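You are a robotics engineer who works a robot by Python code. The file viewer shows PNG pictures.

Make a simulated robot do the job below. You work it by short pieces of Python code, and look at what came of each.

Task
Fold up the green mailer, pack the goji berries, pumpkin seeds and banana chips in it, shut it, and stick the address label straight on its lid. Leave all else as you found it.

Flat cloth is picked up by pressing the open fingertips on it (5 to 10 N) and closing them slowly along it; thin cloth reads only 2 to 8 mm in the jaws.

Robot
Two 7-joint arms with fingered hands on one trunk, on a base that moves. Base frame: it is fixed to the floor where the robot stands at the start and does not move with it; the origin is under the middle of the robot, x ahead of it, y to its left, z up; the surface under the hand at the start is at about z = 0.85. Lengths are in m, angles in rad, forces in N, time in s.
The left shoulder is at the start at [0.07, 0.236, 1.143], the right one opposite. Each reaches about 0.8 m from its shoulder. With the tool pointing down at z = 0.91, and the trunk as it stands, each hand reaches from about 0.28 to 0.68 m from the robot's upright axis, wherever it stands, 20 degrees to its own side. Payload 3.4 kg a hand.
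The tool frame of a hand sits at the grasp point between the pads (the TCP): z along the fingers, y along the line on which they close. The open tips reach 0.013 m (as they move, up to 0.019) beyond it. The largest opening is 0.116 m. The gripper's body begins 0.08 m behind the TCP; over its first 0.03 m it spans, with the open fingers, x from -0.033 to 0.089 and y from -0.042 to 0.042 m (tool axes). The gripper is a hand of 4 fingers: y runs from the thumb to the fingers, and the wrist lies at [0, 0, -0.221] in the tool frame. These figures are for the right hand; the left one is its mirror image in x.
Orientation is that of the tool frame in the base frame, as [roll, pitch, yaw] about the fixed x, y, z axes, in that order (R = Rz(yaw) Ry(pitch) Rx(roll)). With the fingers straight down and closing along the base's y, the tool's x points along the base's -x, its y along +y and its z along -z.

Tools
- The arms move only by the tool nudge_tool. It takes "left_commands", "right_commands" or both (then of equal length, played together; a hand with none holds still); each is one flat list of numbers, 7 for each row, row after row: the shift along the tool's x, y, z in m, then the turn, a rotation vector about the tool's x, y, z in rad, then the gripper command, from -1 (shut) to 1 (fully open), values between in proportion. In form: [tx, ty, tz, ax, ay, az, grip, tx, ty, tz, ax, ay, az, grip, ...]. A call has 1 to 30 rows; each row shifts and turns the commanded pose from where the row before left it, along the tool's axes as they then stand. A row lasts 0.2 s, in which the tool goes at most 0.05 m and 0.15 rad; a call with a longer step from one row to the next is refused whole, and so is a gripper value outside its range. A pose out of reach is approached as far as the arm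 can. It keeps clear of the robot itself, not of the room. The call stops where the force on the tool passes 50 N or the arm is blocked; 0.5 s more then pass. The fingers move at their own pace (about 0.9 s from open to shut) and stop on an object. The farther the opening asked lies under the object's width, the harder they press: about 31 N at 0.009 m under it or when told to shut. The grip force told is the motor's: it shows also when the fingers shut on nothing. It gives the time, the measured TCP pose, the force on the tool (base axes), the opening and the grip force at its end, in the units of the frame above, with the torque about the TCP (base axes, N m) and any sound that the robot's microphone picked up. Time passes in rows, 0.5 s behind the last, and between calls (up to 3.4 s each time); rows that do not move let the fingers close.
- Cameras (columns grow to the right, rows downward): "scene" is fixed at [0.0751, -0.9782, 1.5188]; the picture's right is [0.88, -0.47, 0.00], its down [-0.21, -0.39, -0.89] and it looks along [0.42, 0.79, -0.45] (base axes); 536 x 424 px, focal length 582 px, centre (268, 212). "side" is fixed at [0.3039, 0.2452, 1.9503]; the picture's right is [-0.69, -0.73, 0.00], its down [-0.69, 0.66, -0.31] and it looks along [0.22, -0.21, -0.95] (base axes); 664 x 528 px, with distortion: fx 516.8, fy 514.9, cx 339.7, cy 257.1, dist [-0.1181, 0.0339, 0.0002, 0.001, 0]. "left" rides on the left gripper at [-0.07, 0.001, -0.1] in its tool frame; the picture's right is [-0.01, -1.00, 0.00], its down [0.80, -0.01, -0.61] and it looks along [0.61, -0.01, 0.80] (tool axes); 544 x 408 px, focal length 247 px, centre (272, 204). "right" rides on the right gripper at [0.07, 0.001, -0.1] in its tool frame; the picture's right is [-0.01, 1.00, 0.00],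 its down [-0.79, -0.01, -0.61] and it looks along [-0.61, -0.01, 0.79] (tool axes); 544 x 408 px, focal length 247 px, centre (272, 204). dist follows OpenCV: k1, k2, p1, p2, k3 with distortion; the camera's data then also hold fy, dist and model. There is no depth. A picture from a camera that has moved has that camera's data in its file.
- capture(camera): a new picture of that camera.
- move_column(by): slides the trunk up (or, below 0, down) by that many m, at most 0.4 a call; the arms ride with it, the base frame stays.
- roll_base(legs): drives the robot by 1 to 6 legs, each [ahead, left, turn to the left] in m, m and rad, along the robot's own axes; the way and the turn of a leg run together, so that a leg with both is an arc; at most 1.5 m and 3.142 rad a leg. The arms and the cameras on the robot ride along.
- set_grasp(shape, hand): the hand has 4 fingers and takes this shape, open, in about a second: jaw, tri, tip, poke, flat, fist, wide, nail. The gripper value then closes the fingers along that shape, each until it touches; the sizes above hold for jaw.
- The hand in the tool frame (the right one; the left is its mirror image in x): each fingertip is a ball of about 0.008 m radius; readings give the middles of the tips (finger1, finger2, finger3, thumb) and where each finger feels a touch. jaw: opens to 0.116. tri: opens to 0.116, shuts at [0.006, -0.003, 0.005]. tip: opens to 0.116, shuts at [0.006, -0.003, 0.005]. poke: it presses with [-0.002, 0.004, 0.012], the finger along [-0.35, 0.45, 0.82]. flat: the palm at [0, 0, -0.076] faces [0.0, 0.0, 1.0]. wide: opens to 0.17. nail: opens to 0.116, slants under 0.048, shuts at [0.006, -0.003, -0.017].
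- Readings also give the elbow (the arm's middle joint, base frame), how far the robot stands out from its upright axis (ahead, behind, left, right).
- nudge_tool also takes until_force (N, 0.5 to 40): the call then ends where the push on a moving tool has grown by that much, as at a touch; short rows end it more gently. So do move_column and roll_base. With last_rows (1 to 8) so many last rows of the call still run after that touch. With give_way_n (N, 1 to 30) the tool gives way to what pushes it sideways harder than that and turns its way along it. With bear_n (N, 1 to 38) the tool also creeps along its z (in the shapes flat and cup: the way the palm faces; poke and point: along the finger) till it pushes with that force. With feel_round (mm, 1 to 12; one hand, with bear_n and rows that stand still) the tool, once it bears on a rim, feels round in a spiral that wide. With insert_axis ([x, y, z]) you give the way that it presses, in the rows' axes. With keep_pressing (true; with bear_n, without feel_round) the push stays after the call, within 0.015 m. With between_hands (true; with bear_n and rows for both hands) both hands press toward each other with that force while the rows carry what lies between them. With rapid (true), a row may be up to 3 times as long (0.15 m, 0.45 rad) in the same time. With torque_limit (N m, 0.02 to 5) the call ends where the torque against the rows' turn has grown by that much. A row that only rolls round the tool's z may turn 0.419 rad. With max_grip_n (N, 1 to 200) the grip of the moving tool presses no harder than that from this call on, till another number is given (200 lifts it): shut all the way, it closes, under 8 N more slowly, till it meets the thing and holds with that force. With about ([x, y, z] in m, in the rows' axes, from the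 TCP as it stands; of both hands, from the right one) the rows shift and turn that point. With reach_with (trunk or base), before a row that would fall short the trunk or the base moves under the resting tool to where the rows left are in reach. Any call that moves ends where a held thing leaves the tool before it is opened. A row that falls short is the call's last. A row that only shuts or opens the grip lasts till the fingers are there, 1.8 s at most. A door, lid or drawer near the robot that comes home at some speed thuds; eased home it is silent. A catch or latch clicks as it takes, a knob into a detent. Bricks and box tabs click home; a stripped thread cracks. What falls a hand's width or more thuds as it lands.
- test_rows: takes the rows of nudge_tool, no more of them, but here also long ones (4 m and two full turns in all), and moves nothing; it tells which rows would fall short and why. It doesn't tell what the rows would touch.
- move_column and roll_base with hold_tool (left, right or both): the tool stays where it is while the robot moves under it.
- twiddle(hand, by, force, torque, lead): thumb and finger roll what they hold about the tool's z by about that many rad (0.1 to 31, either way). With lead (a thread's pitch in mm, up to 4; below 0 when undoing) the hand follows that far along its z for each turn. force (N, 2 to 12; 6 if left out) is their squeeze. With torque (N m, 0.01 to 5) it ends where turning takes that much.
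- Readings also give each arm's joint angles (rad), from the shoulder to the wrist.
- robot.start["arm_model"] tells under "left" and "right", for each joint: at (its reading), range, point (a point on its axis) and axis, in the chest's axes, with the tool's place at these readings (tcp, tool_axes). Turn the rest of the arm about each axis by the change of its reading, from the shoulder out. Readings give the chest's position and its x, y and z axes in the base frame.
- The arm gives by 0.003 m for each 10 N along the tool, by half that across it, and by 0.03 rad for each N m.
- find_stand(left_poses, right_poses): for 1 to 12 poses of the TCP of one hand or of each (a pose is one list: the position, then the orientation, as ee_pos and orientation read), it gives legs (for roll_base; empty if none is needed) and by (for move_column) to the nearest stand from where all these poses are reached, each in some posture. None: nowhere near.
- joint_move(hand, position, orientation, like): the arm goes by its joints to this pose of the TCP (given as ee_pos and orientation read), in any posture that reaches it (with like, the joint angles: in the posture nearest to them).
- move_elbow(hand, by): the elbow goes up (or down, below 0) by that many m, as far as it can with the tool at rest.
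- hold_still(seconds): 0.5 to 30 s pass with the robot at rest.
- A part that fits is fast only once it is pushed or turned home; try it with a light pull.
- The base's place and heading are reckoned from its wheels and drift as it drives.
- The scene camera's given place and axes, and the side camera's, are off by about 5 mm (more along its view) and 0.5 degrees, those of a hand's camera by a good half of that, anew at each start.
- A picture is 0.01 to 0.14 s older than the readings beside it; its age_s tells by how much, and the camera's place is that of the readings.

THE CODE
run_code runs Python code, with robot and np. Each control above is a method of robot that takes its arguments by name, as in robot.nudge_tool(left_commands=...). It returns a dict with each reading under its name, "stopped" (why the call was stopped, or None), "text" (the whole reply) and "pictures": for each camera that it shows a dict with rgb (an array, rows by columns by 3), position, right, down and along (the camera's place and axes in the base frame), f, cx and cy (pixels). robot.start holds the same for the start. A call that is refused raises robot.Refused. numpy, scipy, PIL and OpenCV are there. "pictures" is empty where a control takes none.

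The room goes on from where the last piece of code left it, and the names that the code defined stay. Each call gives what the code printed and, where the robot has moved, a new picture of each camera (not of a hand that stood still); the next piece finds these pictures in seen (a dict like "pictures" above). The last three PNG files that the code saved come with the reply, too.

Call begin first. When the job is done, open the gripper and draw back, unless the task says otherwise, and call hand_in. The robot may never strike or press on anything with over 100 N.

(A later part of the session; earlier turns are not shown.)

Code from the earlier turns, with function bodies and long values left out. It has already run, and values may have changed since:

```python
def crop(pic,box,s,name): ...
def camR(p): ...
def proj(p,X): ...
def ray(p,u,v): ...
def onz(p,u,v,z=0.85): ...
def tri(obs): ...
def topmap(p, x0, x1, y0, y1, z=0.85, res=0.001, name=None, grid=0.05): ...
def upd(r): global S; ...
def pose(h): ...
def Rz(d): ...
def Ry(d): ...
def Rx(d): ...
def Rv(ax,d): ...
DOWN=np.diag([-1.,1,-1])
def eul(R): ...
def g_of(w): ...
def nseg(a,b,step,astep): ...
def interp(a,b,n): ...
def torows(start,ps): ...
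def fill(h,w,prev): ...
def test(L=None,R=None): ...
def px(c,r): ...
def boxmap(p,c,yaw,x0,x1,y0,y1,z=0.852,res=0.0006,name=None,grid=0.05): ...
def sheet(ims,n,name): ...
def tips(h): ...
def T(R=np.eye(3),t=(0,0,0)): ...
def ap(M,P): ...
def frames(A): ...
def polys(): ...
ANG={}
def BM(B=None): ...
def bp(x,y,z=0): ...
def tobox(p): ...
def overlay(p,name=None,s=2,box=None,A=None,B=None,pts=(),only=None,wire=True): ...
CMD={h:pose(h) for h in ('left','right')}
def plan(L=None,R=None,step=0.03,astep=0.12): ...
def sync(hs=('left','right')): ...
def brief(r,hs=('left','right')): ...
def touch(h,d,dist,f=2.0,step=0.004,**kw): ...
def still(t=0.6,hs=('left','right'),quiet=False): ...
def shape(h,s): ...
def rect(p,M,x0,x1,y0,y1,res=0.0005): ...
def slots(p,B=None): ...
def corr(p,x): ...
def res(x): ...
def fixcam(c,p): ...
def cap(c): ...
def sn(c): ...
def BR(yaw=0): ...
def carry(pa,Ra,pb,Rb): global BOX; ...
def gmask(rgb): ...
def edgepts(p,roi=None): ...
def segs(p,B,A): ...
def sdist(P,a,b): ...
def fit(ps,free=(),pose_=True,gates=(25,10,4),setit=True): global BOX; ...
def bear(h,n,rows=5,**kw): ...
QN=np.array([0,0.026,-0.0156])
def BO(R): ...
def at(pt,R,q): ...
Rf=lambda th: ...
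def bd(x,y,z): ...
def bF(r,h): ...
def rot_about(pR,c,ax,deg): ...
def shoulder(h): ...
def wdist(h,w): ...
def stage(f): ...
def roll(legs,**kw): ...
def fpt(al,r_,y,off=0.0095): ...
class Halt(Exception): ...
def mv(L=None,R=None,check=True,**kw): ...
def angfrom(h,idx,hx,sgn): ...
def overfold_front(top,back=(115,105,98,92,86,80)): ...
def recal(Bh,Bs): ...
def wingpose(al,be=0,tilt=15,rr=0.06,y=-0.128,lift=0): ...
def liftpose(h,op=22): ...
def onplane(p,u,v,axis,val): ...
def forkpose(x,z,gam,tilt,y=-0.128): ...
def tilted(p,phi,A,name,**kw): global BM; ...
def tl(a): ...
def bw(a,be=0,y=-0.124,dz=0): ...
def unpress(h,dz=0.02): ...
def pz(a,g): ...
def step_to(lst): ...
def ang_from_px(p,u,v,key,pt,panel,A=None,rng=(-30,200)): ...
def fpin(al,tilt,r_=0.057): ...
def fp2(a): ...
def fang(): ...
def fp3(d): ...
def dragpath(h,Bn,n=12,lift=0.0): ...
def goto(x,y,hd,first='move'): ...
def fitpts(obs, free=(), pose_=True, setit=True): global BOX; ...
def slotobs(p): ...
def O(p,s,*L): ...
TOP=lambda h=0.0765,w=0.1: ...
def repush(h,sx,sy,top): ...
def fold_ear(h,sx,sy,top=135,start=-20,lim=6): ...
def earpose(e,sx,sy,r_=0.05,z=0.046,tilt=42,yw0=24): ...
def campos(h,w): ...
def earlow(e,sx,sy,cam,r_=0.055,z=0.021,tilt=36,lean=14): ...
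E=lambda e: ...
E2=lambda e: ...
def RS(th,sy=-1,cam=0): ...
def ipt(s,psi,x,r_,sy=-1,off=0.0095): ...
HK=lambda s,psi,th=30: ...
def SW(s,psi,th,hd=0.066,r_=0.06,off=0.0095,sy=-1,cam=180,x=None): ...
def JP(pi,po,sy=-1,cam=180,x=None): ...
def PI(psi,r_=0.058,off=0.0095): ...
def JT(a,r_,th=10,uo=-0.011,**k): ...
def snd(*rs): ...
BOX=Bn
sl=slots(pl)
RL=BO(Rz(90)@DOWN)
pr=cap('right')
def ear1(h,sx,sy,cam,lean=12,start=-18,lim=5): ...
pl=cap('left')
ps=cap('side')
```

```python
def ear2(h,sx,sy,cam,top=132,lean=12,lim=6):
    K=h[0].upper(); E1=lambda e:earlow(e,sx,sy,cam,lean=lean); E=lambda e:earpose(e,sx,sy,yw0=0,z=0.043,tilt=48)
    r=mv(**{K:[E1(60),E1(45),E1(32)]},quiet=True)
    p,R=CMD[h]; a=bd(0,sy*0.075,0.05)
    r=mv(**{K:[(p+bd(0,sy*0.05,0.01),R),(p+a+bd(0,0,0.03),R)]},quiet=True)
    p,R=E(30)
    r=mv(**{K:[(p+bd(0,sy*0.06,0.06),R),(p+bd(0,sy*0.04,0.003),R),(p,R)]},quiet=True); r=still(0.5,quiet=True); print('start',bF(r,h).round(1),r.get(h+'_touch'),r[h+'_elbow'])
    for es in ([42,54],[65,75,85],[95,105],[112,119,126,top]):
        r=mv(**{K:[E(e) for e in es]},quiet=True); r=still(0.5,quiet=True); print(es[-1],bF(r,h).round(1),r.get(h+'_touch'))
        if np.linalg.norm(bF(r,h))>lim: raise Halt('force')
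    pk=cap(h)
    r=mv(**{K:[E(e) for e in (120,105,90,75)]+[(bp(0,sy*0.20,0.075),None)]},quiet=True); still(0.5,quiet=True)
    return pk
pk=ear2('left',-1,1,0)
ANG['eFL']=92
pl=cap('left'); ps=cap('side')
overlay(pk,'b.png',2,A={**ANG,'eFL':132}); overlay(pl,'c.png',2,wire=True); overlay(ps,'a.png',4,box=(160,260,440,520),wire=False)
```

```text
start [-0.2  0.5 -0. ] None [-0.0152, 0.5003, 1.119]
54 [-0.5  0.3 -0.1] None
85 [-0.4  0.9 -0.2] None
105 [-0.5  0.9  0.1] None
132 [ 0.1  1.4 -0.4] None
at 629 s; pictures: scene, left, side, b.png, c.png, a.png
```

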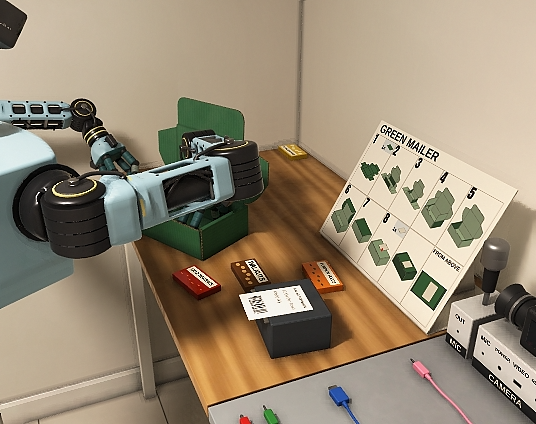

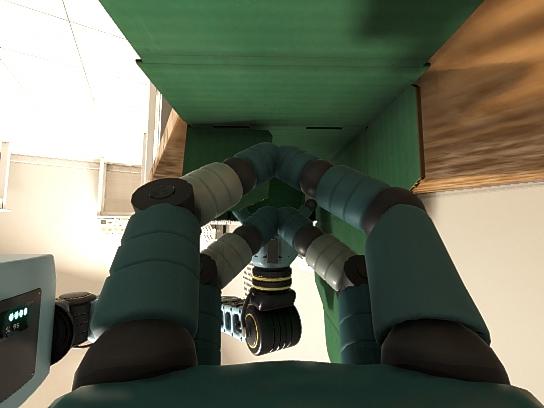

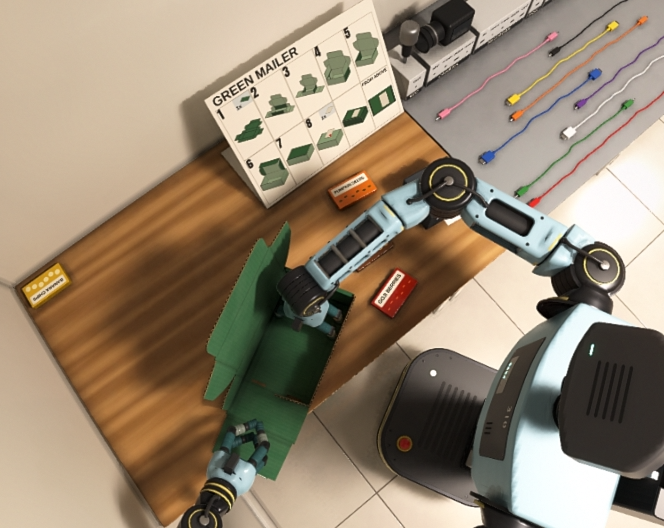

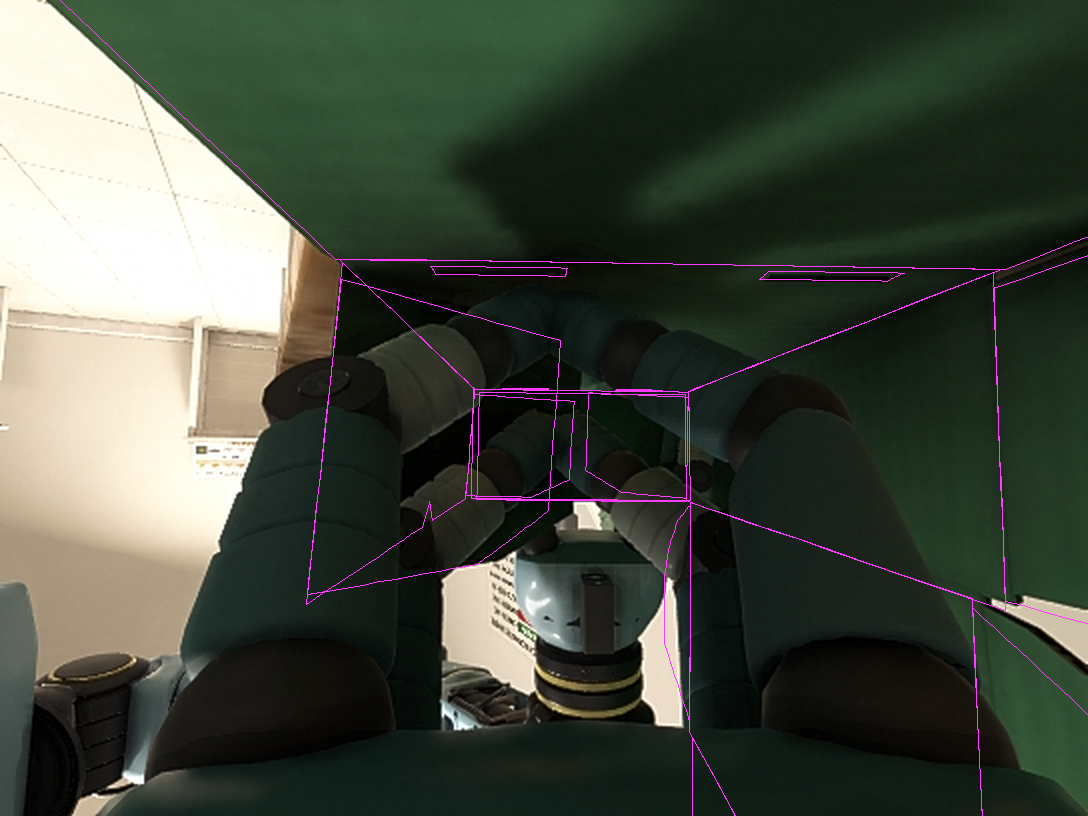

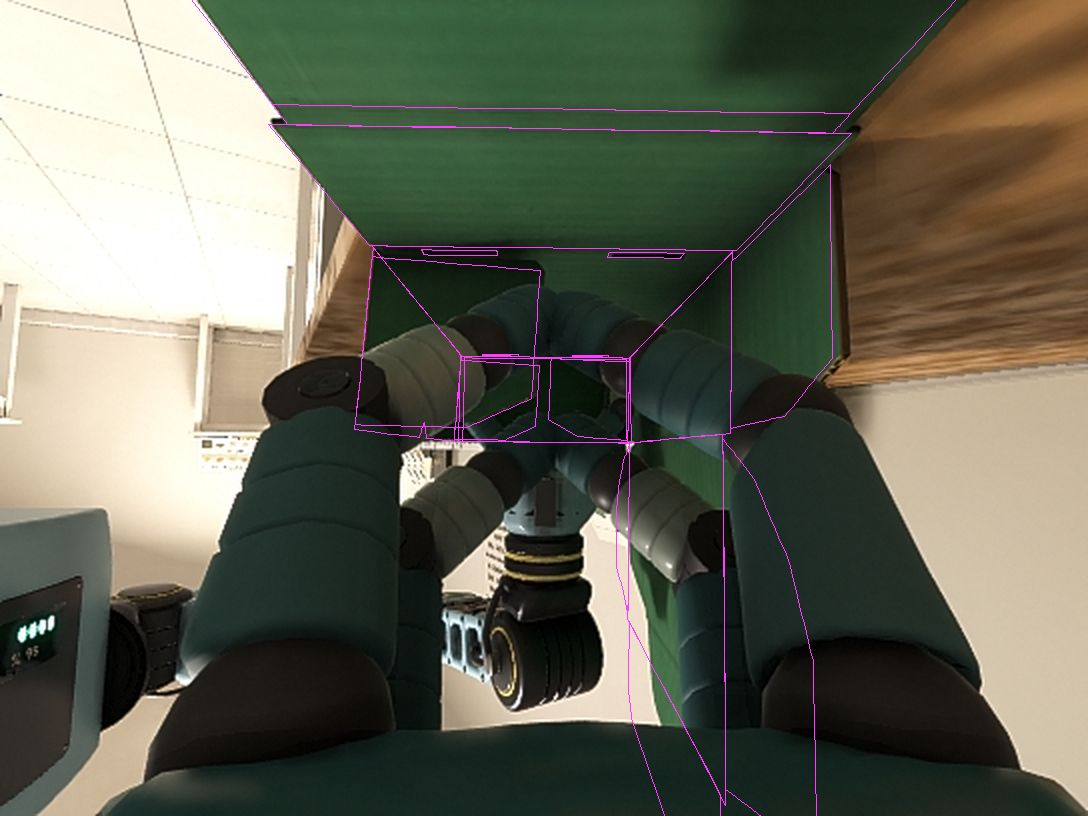

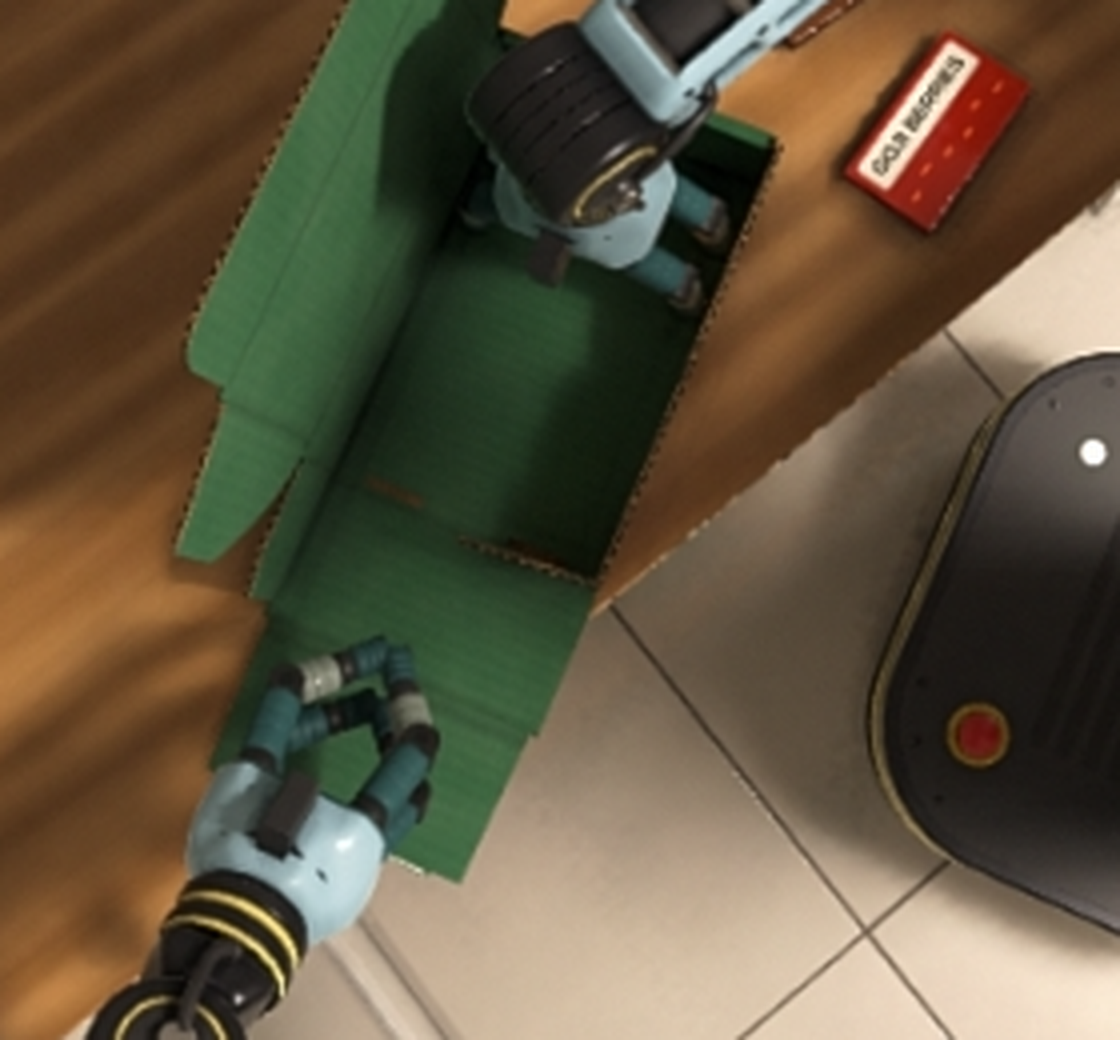

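```python
ANG['eFL']=87
r=mv(L=[(bp(0.02,0.27,0.13),earlow(-18,1,1,0,lean=12)[1]@Rz(0))],quiet=True)
unpress('right',0.02)
print(tobox(pose('right')[0]))
roll([[0.048,0.01,0]],hold_tool='both')
still(0.5)
pl=cap('left'); pr=cap('right')
overlay(pl,'c.png',2,wire=True); overlay(pr,'b.png',2,wire=True)
print([(s[0],s[1],s[2].round(1),s[3].round(4)) for s in slots(pl)])
```

```text
[-0.003  -0.0569  0.0229]
robot [0.07, 0.0095, 0.397] [0.571, 0.263, 0.545, 0.379] None
t=636.7
 l p=[0.3833 0.4576 0.98  ] box=[0.0165 0.2712 0.1285] o=[-144.3  -12.1 -154.9] F=[-0.4, 0.3, -0.2] T=[0.02, 0.0, 0.01] open=0.0002 gf=31.2 elbow=[0.06 0.53 1.13]
 r p=[0.5043 0.1522 0.8735] box=[-0.0034 -0.0566  0.022 ] o=[-180.     0.1  -64.8] F=[0.8, 0.4, 0.2] T=[0.0, 0.02, -0.01] open=0.1064 gf=0.0 elbow=[ 0.5  -0.15  1.15]
  left_mean force: [-0.09, 0.31, -0.51]
  right_mean force: [-0.08, -0.17, 0.03]
[(1, 1, array([338.1,  39.7]), array([0.0445, 0.113 , 0.001 ]))]
at 637 s; pictures: scene, right, left, side, c.png, b.png
```

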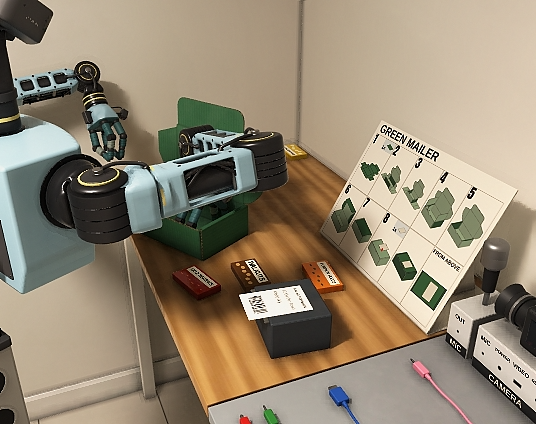

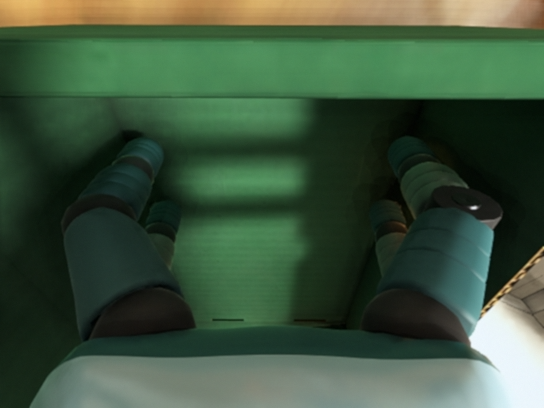

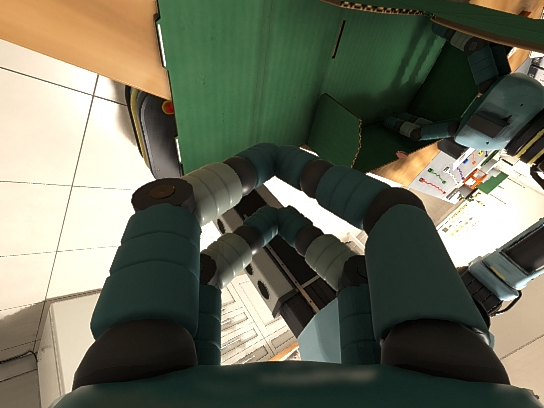

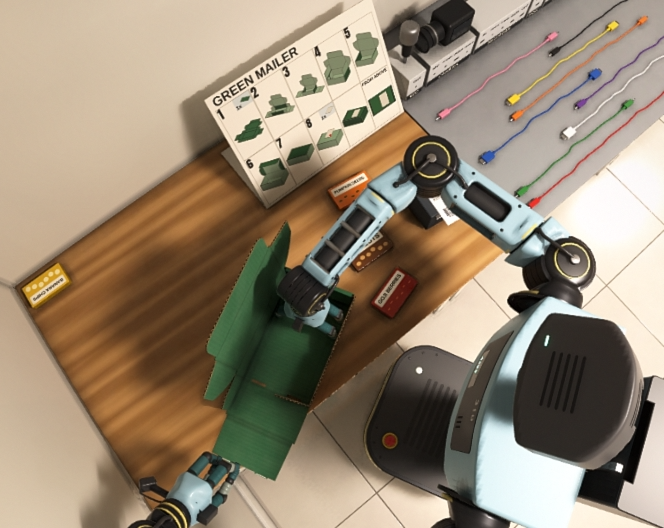

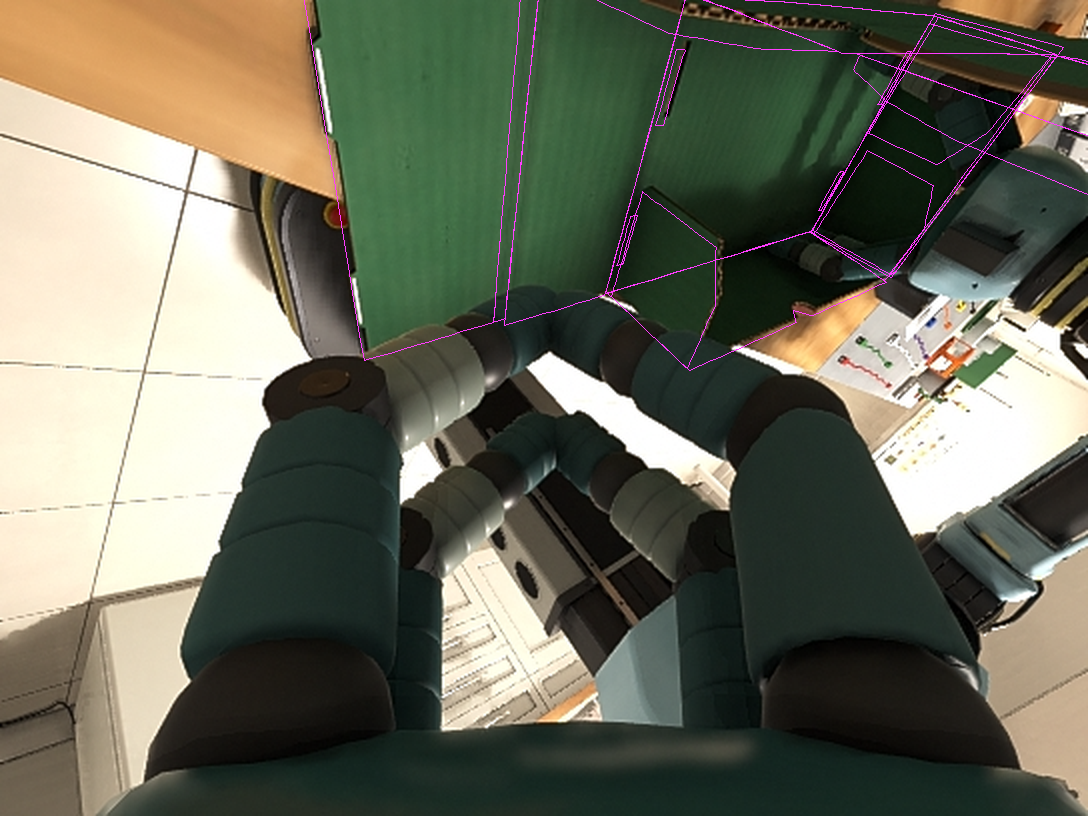

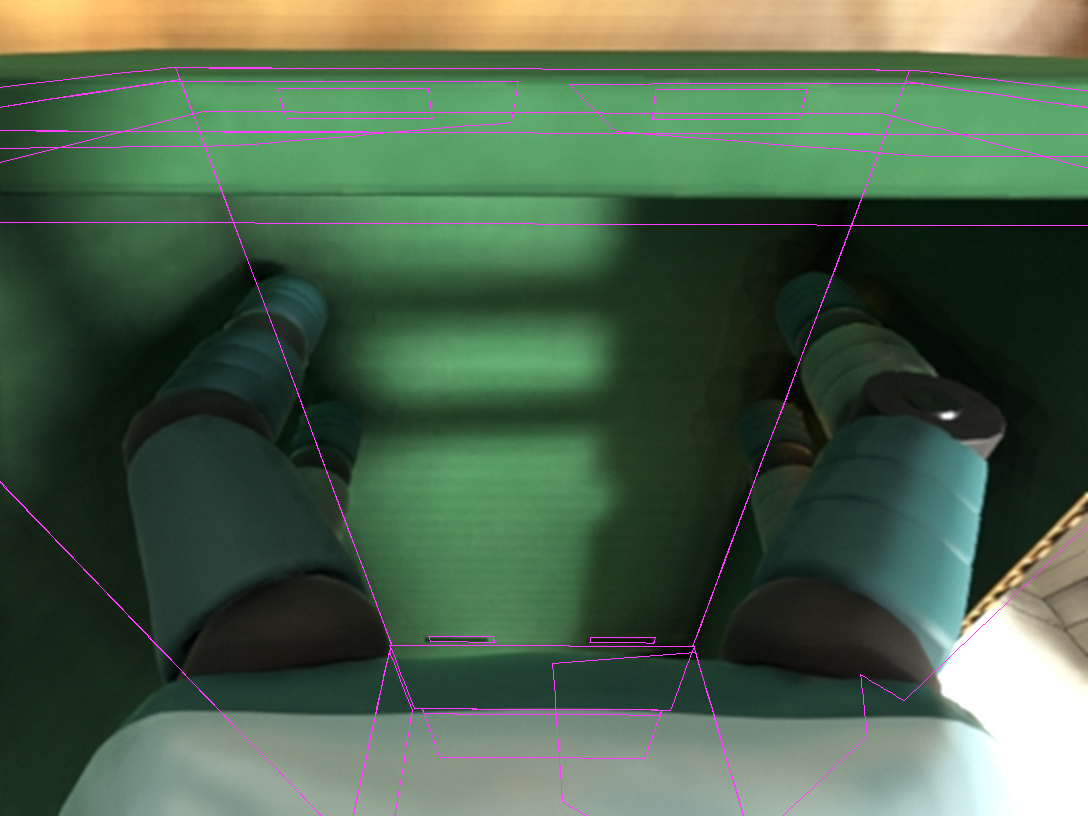

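```python
BOX[0]+=0.001; BOX[1]+=0.0005
r=mv(R=[(bp(0,-0.058,0.021),RL)],quiet=True)
r=touch('right',[0,0,-1],0.015,f=4,quiet=True)
r=bear('right',22,rows=12,keep_pressing=True)
E=lambda e:earlow(e,1,1,0,lean=12)
R20=BO(Ry(12)@Rx(-20)@DOWN)
W=[(bp(0.04,0.228,0.08),R20),(bp(0.125,0.226,0.055),R20),(E(-20)[0]+bd(0,0.015,0.012),E(-20)[1]),E(-18)]
print([(w[0]-0.222*w[1][:,2]).round(3) for w in W],[round(wdist('left',w),3) for w in W])
r=mv(L=W,quiet=True); r=still(0.5,quiet=True); print('start',bF(r,'left').round(1),r.get('left_touch'),r['left_elbow'])
for es in ([-8,0,8],[16,25],[35,45],[55,65,75]):
    r=mv(L=[E(e) for e in es],quiet=True); r=still(0.5,quiet=True); print(es[-1],bF(r,'left').round(1),r.get('left_touch'))
    if np.linalg.norm(bF(r,'left'))>5: raise Halt('force')
ANG['eBL']=78
pl=cap('left'); ps=cap('side')
overlay(pl,'c.png',2,wire=True); overlay(ps,'a.png',4,box=(140,260,420,520),wire=False)
```

```text
t=638.6 STOP:stopped in row 4 (right hand): the force on the tool changed by as much as was asked; the commanded pose now lies on the row's line, as far along as t
 r p=[0.5095 0.1533 0.8643] box=[ 0.0006 -0.0579  0.0128] o=[-180.     0.1  -64.8] F=[0.8, -0.4, 2.4] T=[-0.05, 0.0, 0.01] open=0.1092 gf=0.0 elbow=[ 0.51 -0.15  1.15]
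  right_touch: [[0.0189, 0.0629, 0.0119], [-0.019, 0.0612, 0.0124], None, [0.0186, -0.0621, 0.0126]]
t=641.4
 r p=[0.5089 0.1519 0.8633] box=[-0.0005 -0.0589  0.0118] o=[-179.9    0.   -64.9] F=[0.8, -0.3, 21.7] T=[-0.13, 0.09, -0.03] open=0.1078 gf=0.0 elbow=[ 0.5  -0.15  1.15]
  left_mean force: [0.02, 0.21, 0.04]
  right_mean force: [0.86, -0.68, 19.3]
  right_still pressing with: 22
  right_touch: [[0.0191, 0.0662, 0.0118], [-0.0187, 0.0636, 0.01], [-0.0196, -0.0651, 0.0105], [0.019, -0.0644, 0.0104]]
[array([0.431, 0.516, 1.136]), array([0.509, 0.55 , 1.111]), array([0.496, 0.559, 1.06 ]), array([0.5  , 0.545, 1.048])] [np.float64(0.467), np.float64(0.552), np.float64(0.551), np.float64(0.55)]
start [-0.2 -0.1  0.1] None [0.2011, 0.4737, 1.0867]
8 [ 0.6  0.2 -0. ] None
25 [1.3 0.3 0.1] None
45 [ 1.   0.3 -0.3] None
75 [ 0.6  0.3 -0.2] None
at 651 s; pictures: scene, right, left, side, c.png, a.png
```

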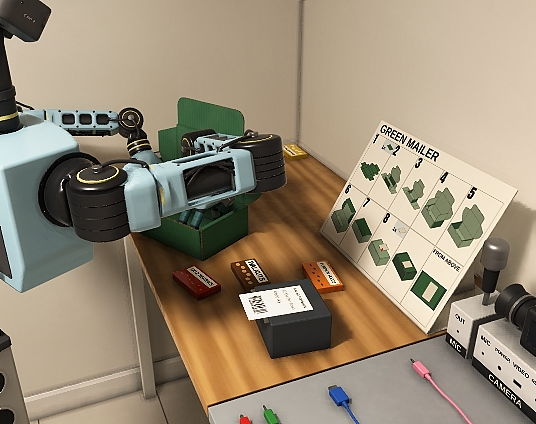

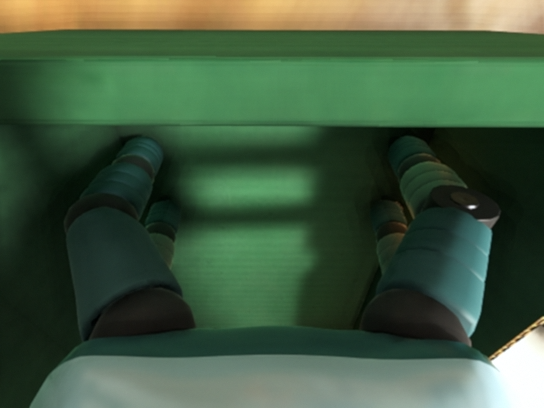

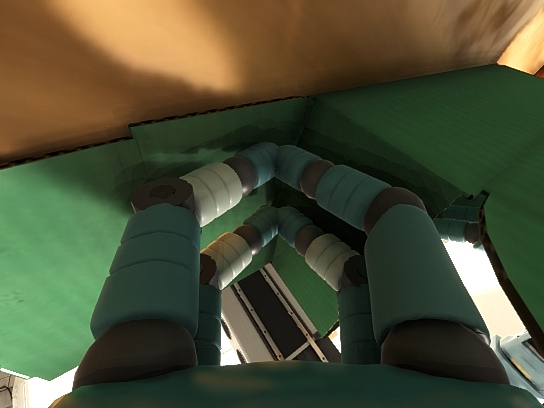

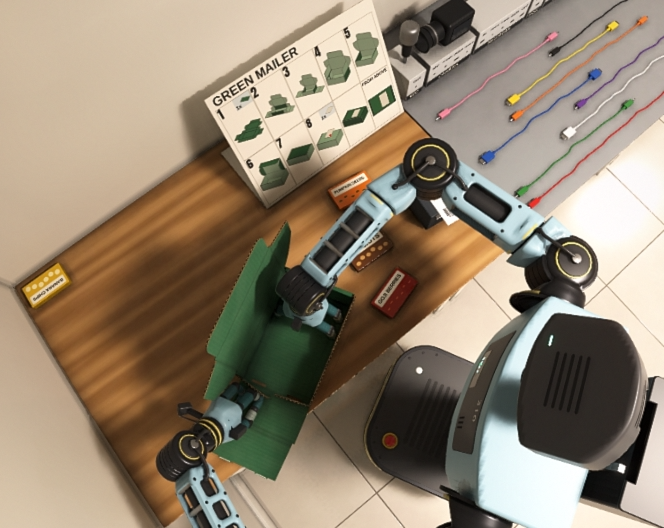

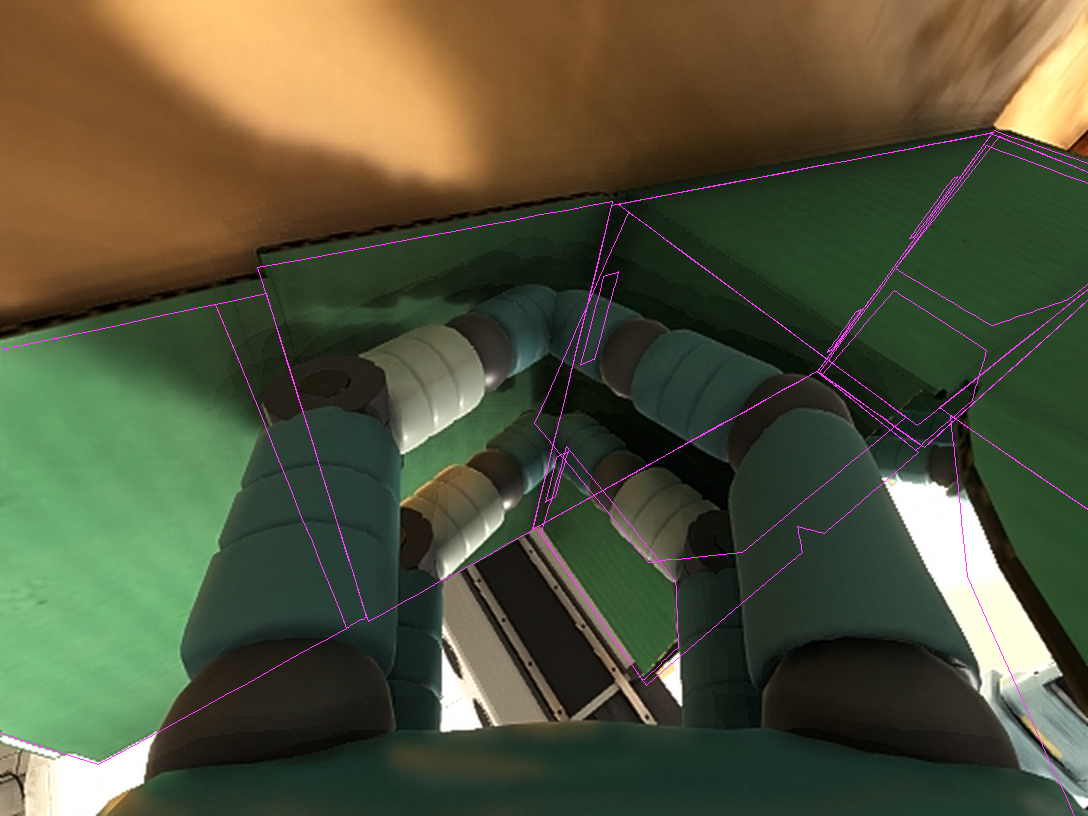

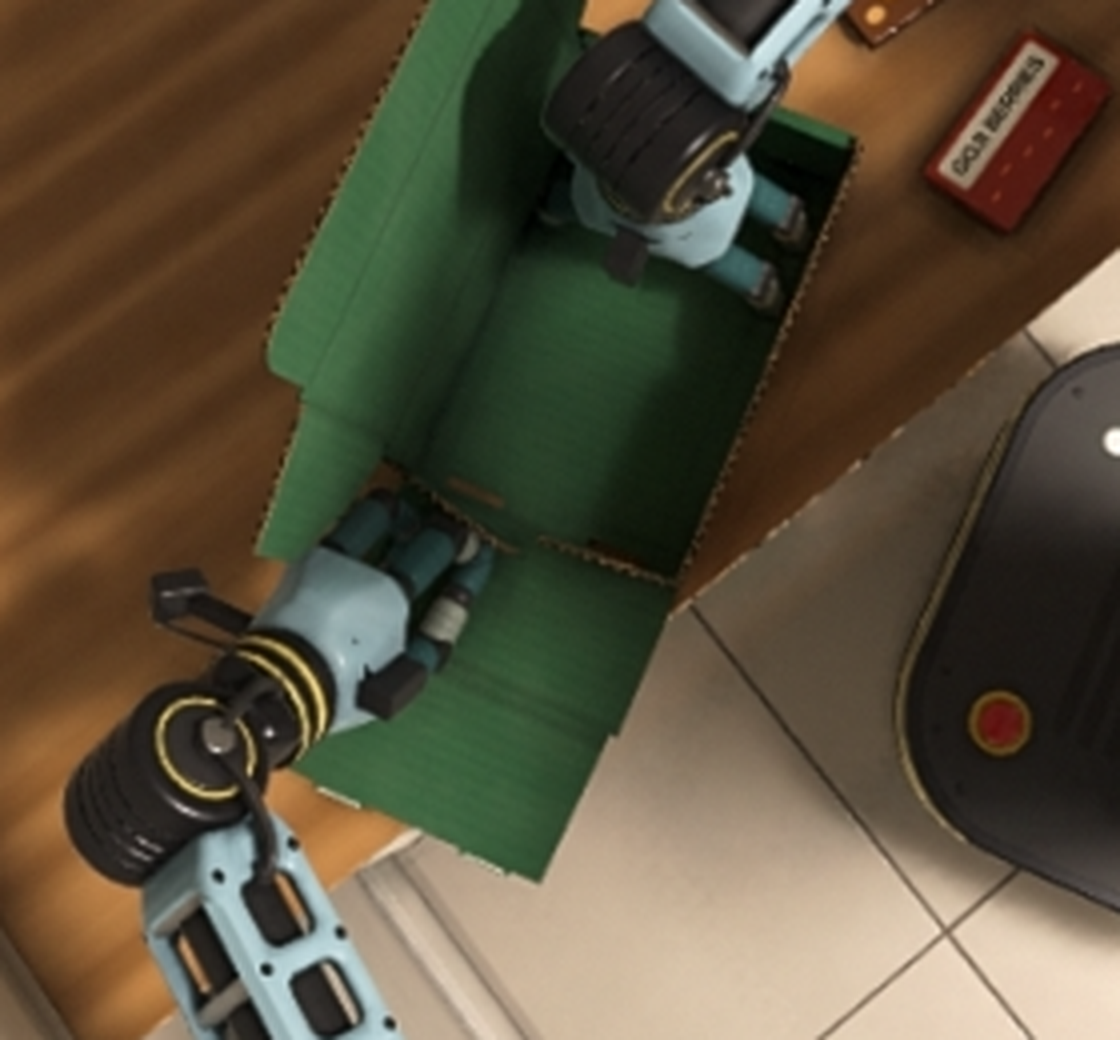

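```python
E1=lambda e:earlow(e,1,1,0,lean=12); E=lambda e:earpose(e,1,1,yw0=0,z=0.043,tilt=48)
R1=E1(0)[1]; R2=E(30)[1]
W=[E1(60),E1(45),E1(36),(bp(0.06,0.198,0.03),R1),(bp(0.0,0.215,0.09),R1),(bp(0.0,0.21,0.09),R2),(bp(0.02,0.212,0.045),R2),(E(30)[0]+bd(0,0.02,0.003),R2),E(30)]
print([(w[0]-0.222*w[1][:,2])[1].round(3) for w in W],[tobox(w[0]).round(3) for w in W])
r=mv(L=W,quiet=True); r=still(0.5,quiet=True); print('start',bF(r,'left').round(1),r.get('left_touch'),r['left_elbow'])
for es in ([42,54],[65,75,85],[95,105],[112,119,126,133]):
    r=mv(L=[E(e) for e in es],quiet=True); r=still(0.5,quiet=True); print(es[-1],bF(r,'left').round(1),r.get('left_touch'))
    if np.linalg.norm(bF(r,'left'))>6: raise Halt('force')
r=mv(L=[E(e) for e in (120,105,90,75)]+[(bp(-0.01,0.20,0.075),None)],quiet=True); still(0.5,quiet=True)
ANG['eBL']=90
pl=cap('left'); ps=cap('side')
overlay(pl,'c.png',2,wire=True); overlay(ps,'a.png',4,box=(140,260,420,520),wire=False)
```

```text
[np.float64(0.505), np.float64(0.518), np.float64(0.525), np.float64(0.544), np.float64(0.534), np.float64(0.545), np.float64(0.555), np.float64(0.566), np.float64(0.548)] [array([0.052, 0.158, 0.021]), array([0.063, 0.168, 0.021]), array([0.071, 0.172, 0.021]), array([0.06 , 0.198, 0.03 ]), array([0.   , 0.215, 0.09 ]), array([0.  , 0.21, 0.09]), array([0.02 , 0.212, 0.045]), array([0.064, 0.203, 0.035]), array([0.064, 0.183, 0.032])]
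start [-0.1 -0.2  0.2] None [0.0953, 0.5207, 1.0975]
54 [ 0.1  0.3 -0.2] None
85 [ 0.8  0.8 -0.1] None
105 [ 0.4  0.9 -0.3] [None, [0.022, 0.0229, -0.0076], None, None]
133 [-0.7  0.6  0. ] None
at 666 s; pictures: scene, left, side, c.png, a.png
```

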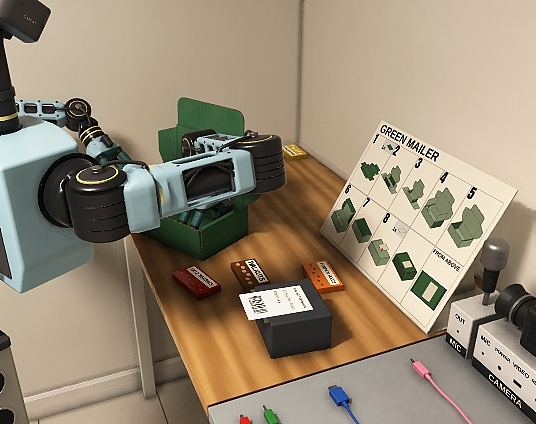

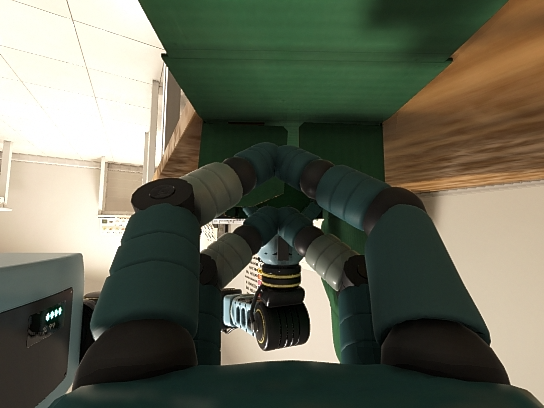

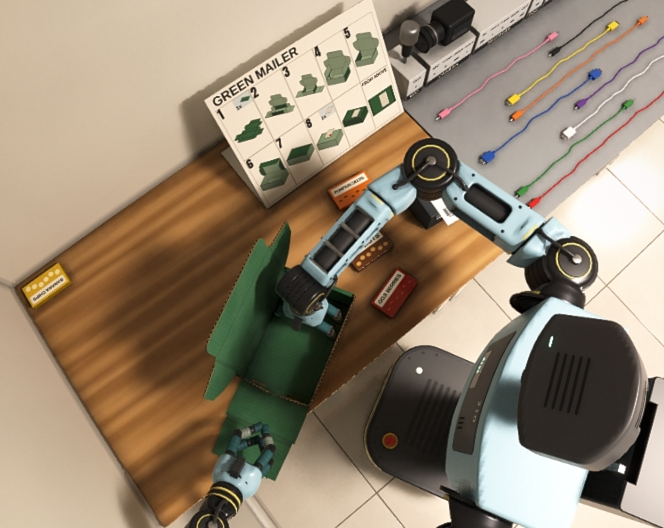

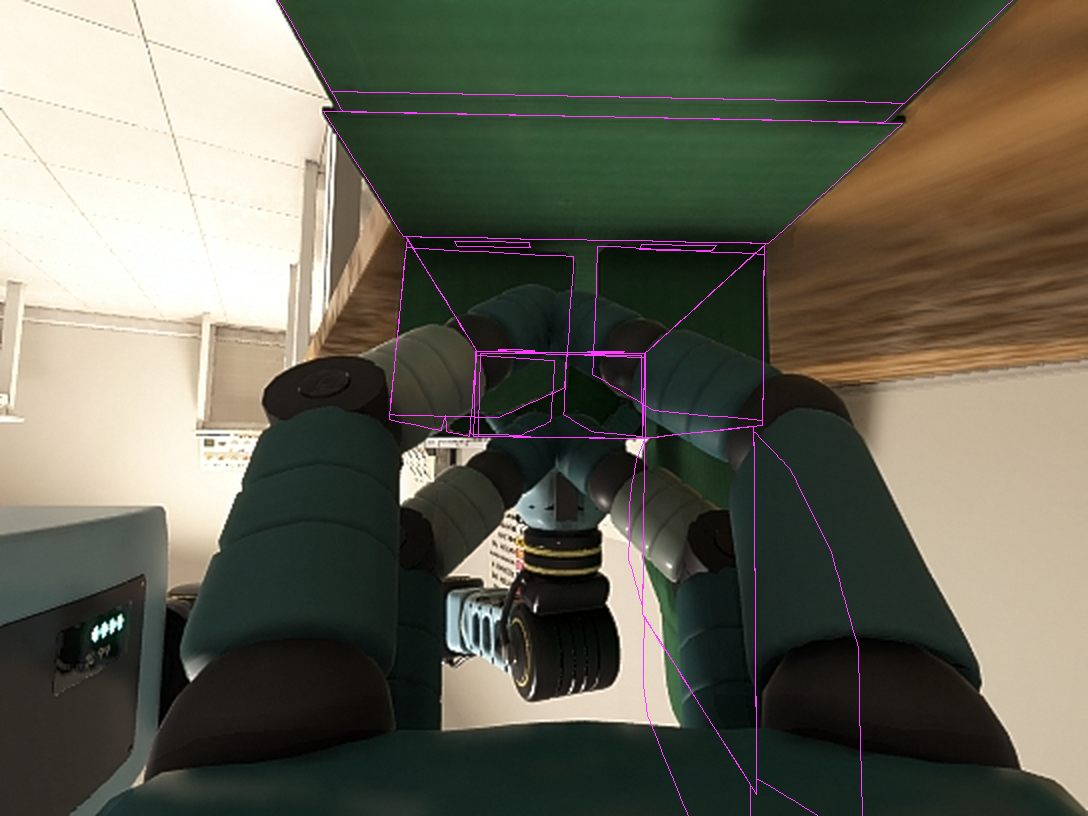

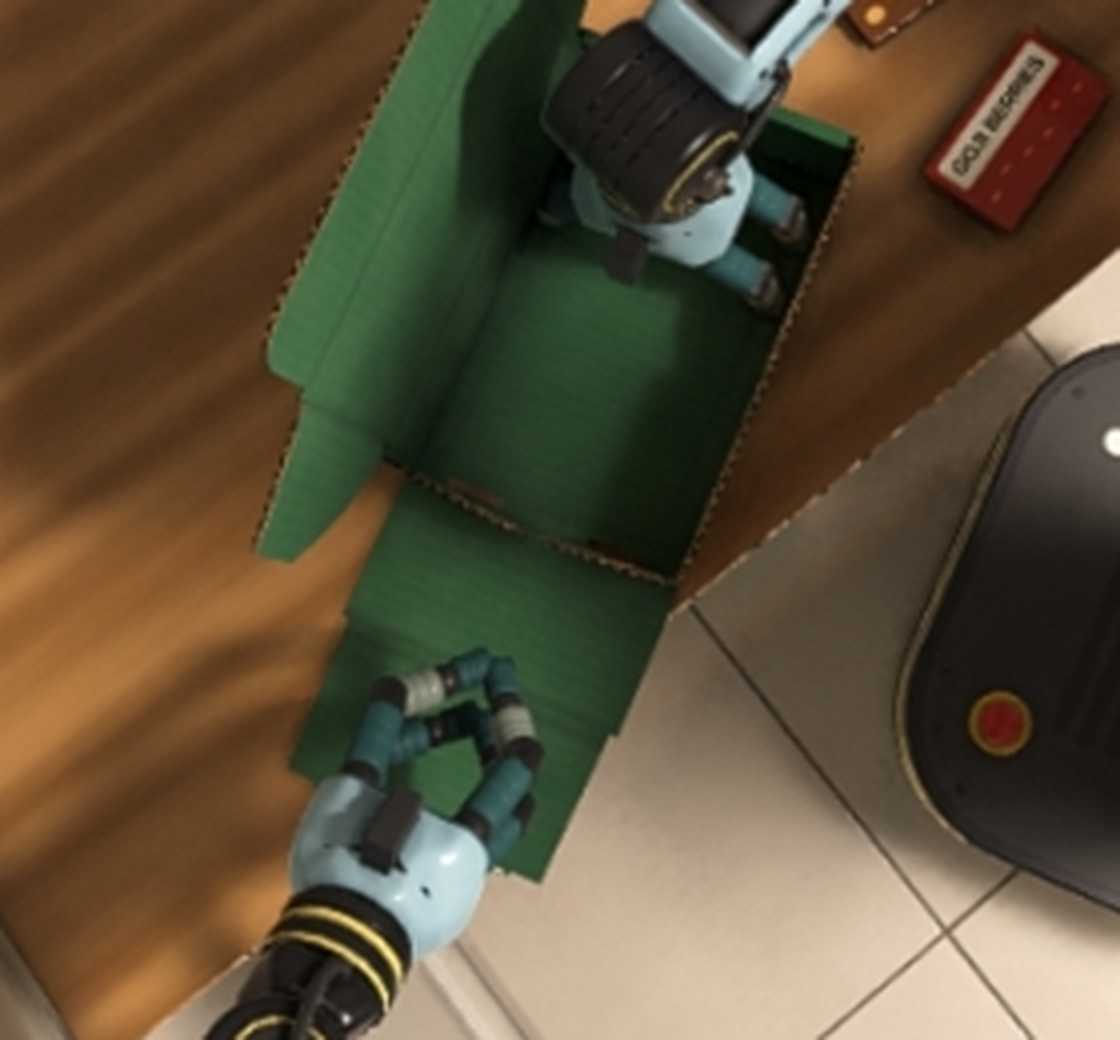

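```python
ANG.update(eFL=88,eBL=86,sL=0,iL=0)
XL=-0.043
HL=lambda s,psi,th=30,r_=0.057,off=0.0095:at(ipt(s,psi,XL,r_,1,off),RS(th,1,0),QN)
a=HL(0,0,r_=0.098,off=0.0125)
r=mv(L=[(bp(-0.03,0.23,0.10),BO(Rx(-35)@Rz(60)@DOWN)),(a[0]+[0,0,0.08],a[1])],quiet=True)
shape('left','nail')
r=mv(L=[(a[0]+[0,0,0.04],a[1],g_of(0.04))],quiet=True); r=still(0.8); print(tobox(tips('left')))
r=mv(L=[a],quiet=True,step=0.01); r=still(0.5); print(tobox(tips('left')))
pl=cap('left'); ps=cap('side')
overlay(pl,'c.png',2,wire=True)
```

```text
t=672.2
 l p=[0.3273 0.4322 0.8786] box=[-0.0461  0.272   0.0271] o=[-149.8    0.1 -154.7] F=[0.2, -0.6, 0.0] T=[0.0, 0.01, 0.0] open=0.0394 gf=0.0 elbow=[-0.02  0.52  1.13]
 r p=[0.5087 0.152  0.8635] box=[-0.0006 -0.0587  0.012 ] o=[180.   -0.1 -64.9] F=[0.9, -0.2, 23.0] T=[-0.14, 0.09, -0.04] open=0.1085 gf=0.0 elbow=[ 0.5  -0.15  1.15]
  left_mean force: [0.24, 0.05, 0.45]
  right_mean force: [0.53, -0.01, 22.87]
  right_still pressing with: 22
  right_touch: [[0.0173, 0.0647, 0.01], [-0.0186, 0.0646, 0.0109], [-0.0189, -0.0623, 0.0104], [0.0191, -0.065, 0.0114]]
[[-0.0277  0.3021  0.0286]
 [-0.0657  0.3027  0.0286]
 [-0.0655  0.2579  0.0539]
 [-0.0268  0.2574  0.054 ]]
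t=673.9
 l p=[0.3283 0.432  0.8377] box=[-0.0453  0.2714 -0.0138] o=[-149.8    0.1 -154.7] F=[0.2, 0.6, 0.2] T=[0.02, 0.0, -0.02] open=0.0395 gf=0.1 elbow=[-0.01  0.52  1.12]
 r p=[0.509  0.1521 0.8634] box=[-0.0003 -0.0588  0.0119] o=[180.    0.  -64.9] F=[-0.1, -1.1, 22.9] T=[-0.09, 0.16, 0.03] open=0.1069 gf=0.1 elbow=[ 0.5  -0.15  1.15]
  left_mean force: [-0.03, 0.18, 0.09]
  right_mean force: [0.9, -0.41, 22.03]
  right_still pressing with: 22
  right_touch: [[0.0191, 0.0659, 0.0116], [-0.0179, 0.0651, 0.0109], [-0.0179, -0.0648, 0.011], [0.0187, -0.0641, 0.0113]]
[[-0.0269  0.3015 -0.0123]
 [-0.0649  0.3021 -0.0123]
 [-0.0646  0.2572  0.013 ]
 [-0.0259  0.2568  0.0131]]
at 674 s; pictures: scene, left, side, c.png
```

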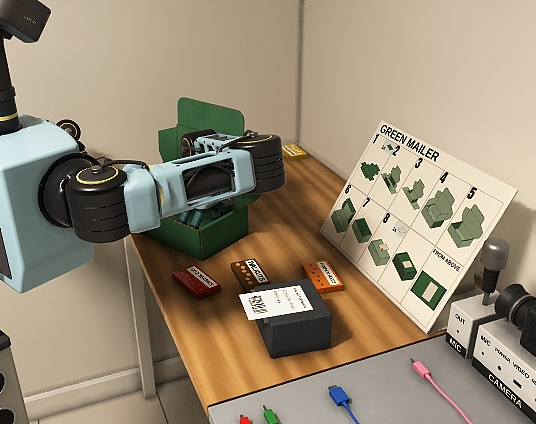

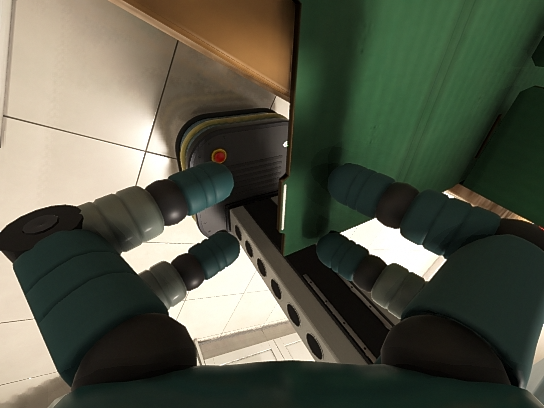

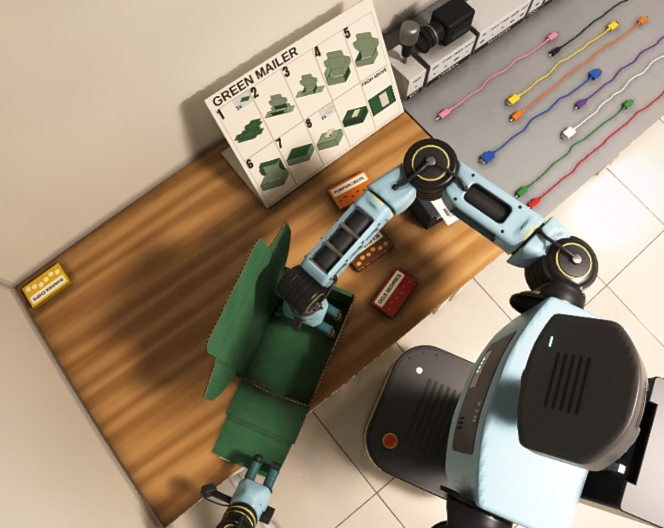

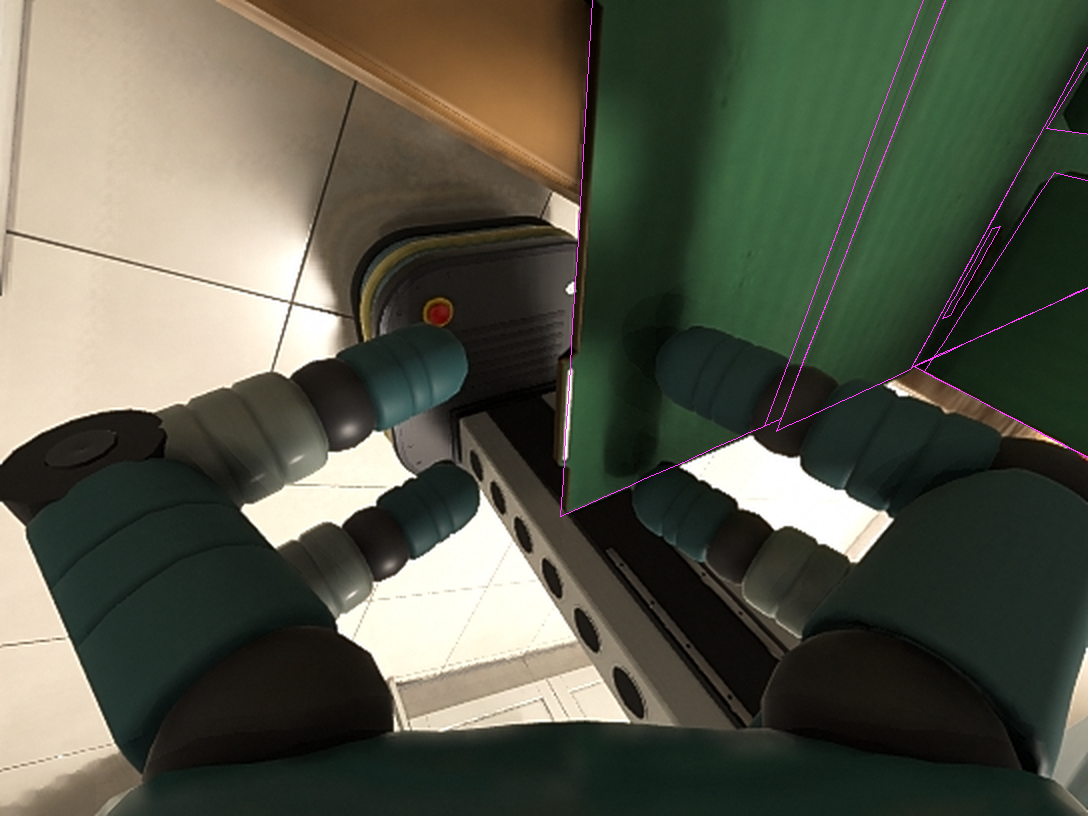

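```python
r=mv(L=[HL(0,0,r_=0.08,off=0.0125),HL(0,0,r_=0.06,off=0.0125)],quiet=True,step=0.008); r=still(0.5,quiet=True); print(bF(r,'left').round(1),r.get('left_touch'))
if np.linalg.norm(bF(r,'left'))>4: raise Halt('force')
for seq in ([(4,0),(10,0),(18,0)],[(28,0),(40,0)],[(52,0),(64,0)],[(76,0),(86,3)]):
    r=mv(L=[HL(*a) for a in seq],quiet=True,step=0.015); r=still(0.5,quiet=True); print(seq[-1],bF(r,'left').round(1),r.get('left_touch'),r['left_elbow'])
    if np.linalg.norm(bF(r,'left'))>5: raise Halt('force')
ANG.update(sL=86,iL=3)
pl=cap('left'); ps=cap('side')
overlay(pl,'c.png',2,wire=True); overlay(ps,'a.png',4,box=(140,260,420,520),wire=False)
```

```text
[-0.2 -0.1 -0. ] None
(18, 0) [-0.5  0.2 -0.6] [None, [0.0194, 0.0203, -0.0199], None, None] [0.0006, 0.525, 1.1184]
(40, 0) [ 0.   0.3 -0.8] [[-0.0187, 0.0192, -0.0181], [0.0195, 0.0192, -0.0172], None, None] [0.0098, 0.5263, 1.1253]
(64, 0) [ 0.3  0.7 -0.5] [None, [0.0193, 0.019, -0.0148], None, None] [0.0421, 0.5299, 1.1256]
(86, 3) [-0.   0.9  0.3] [None, [0.019, 0.0194, -0.0117], None, None] [0.0865, 0.5271, 1.1241]
at 684 s; pictures: scene, left, side, c.png, a.png
```

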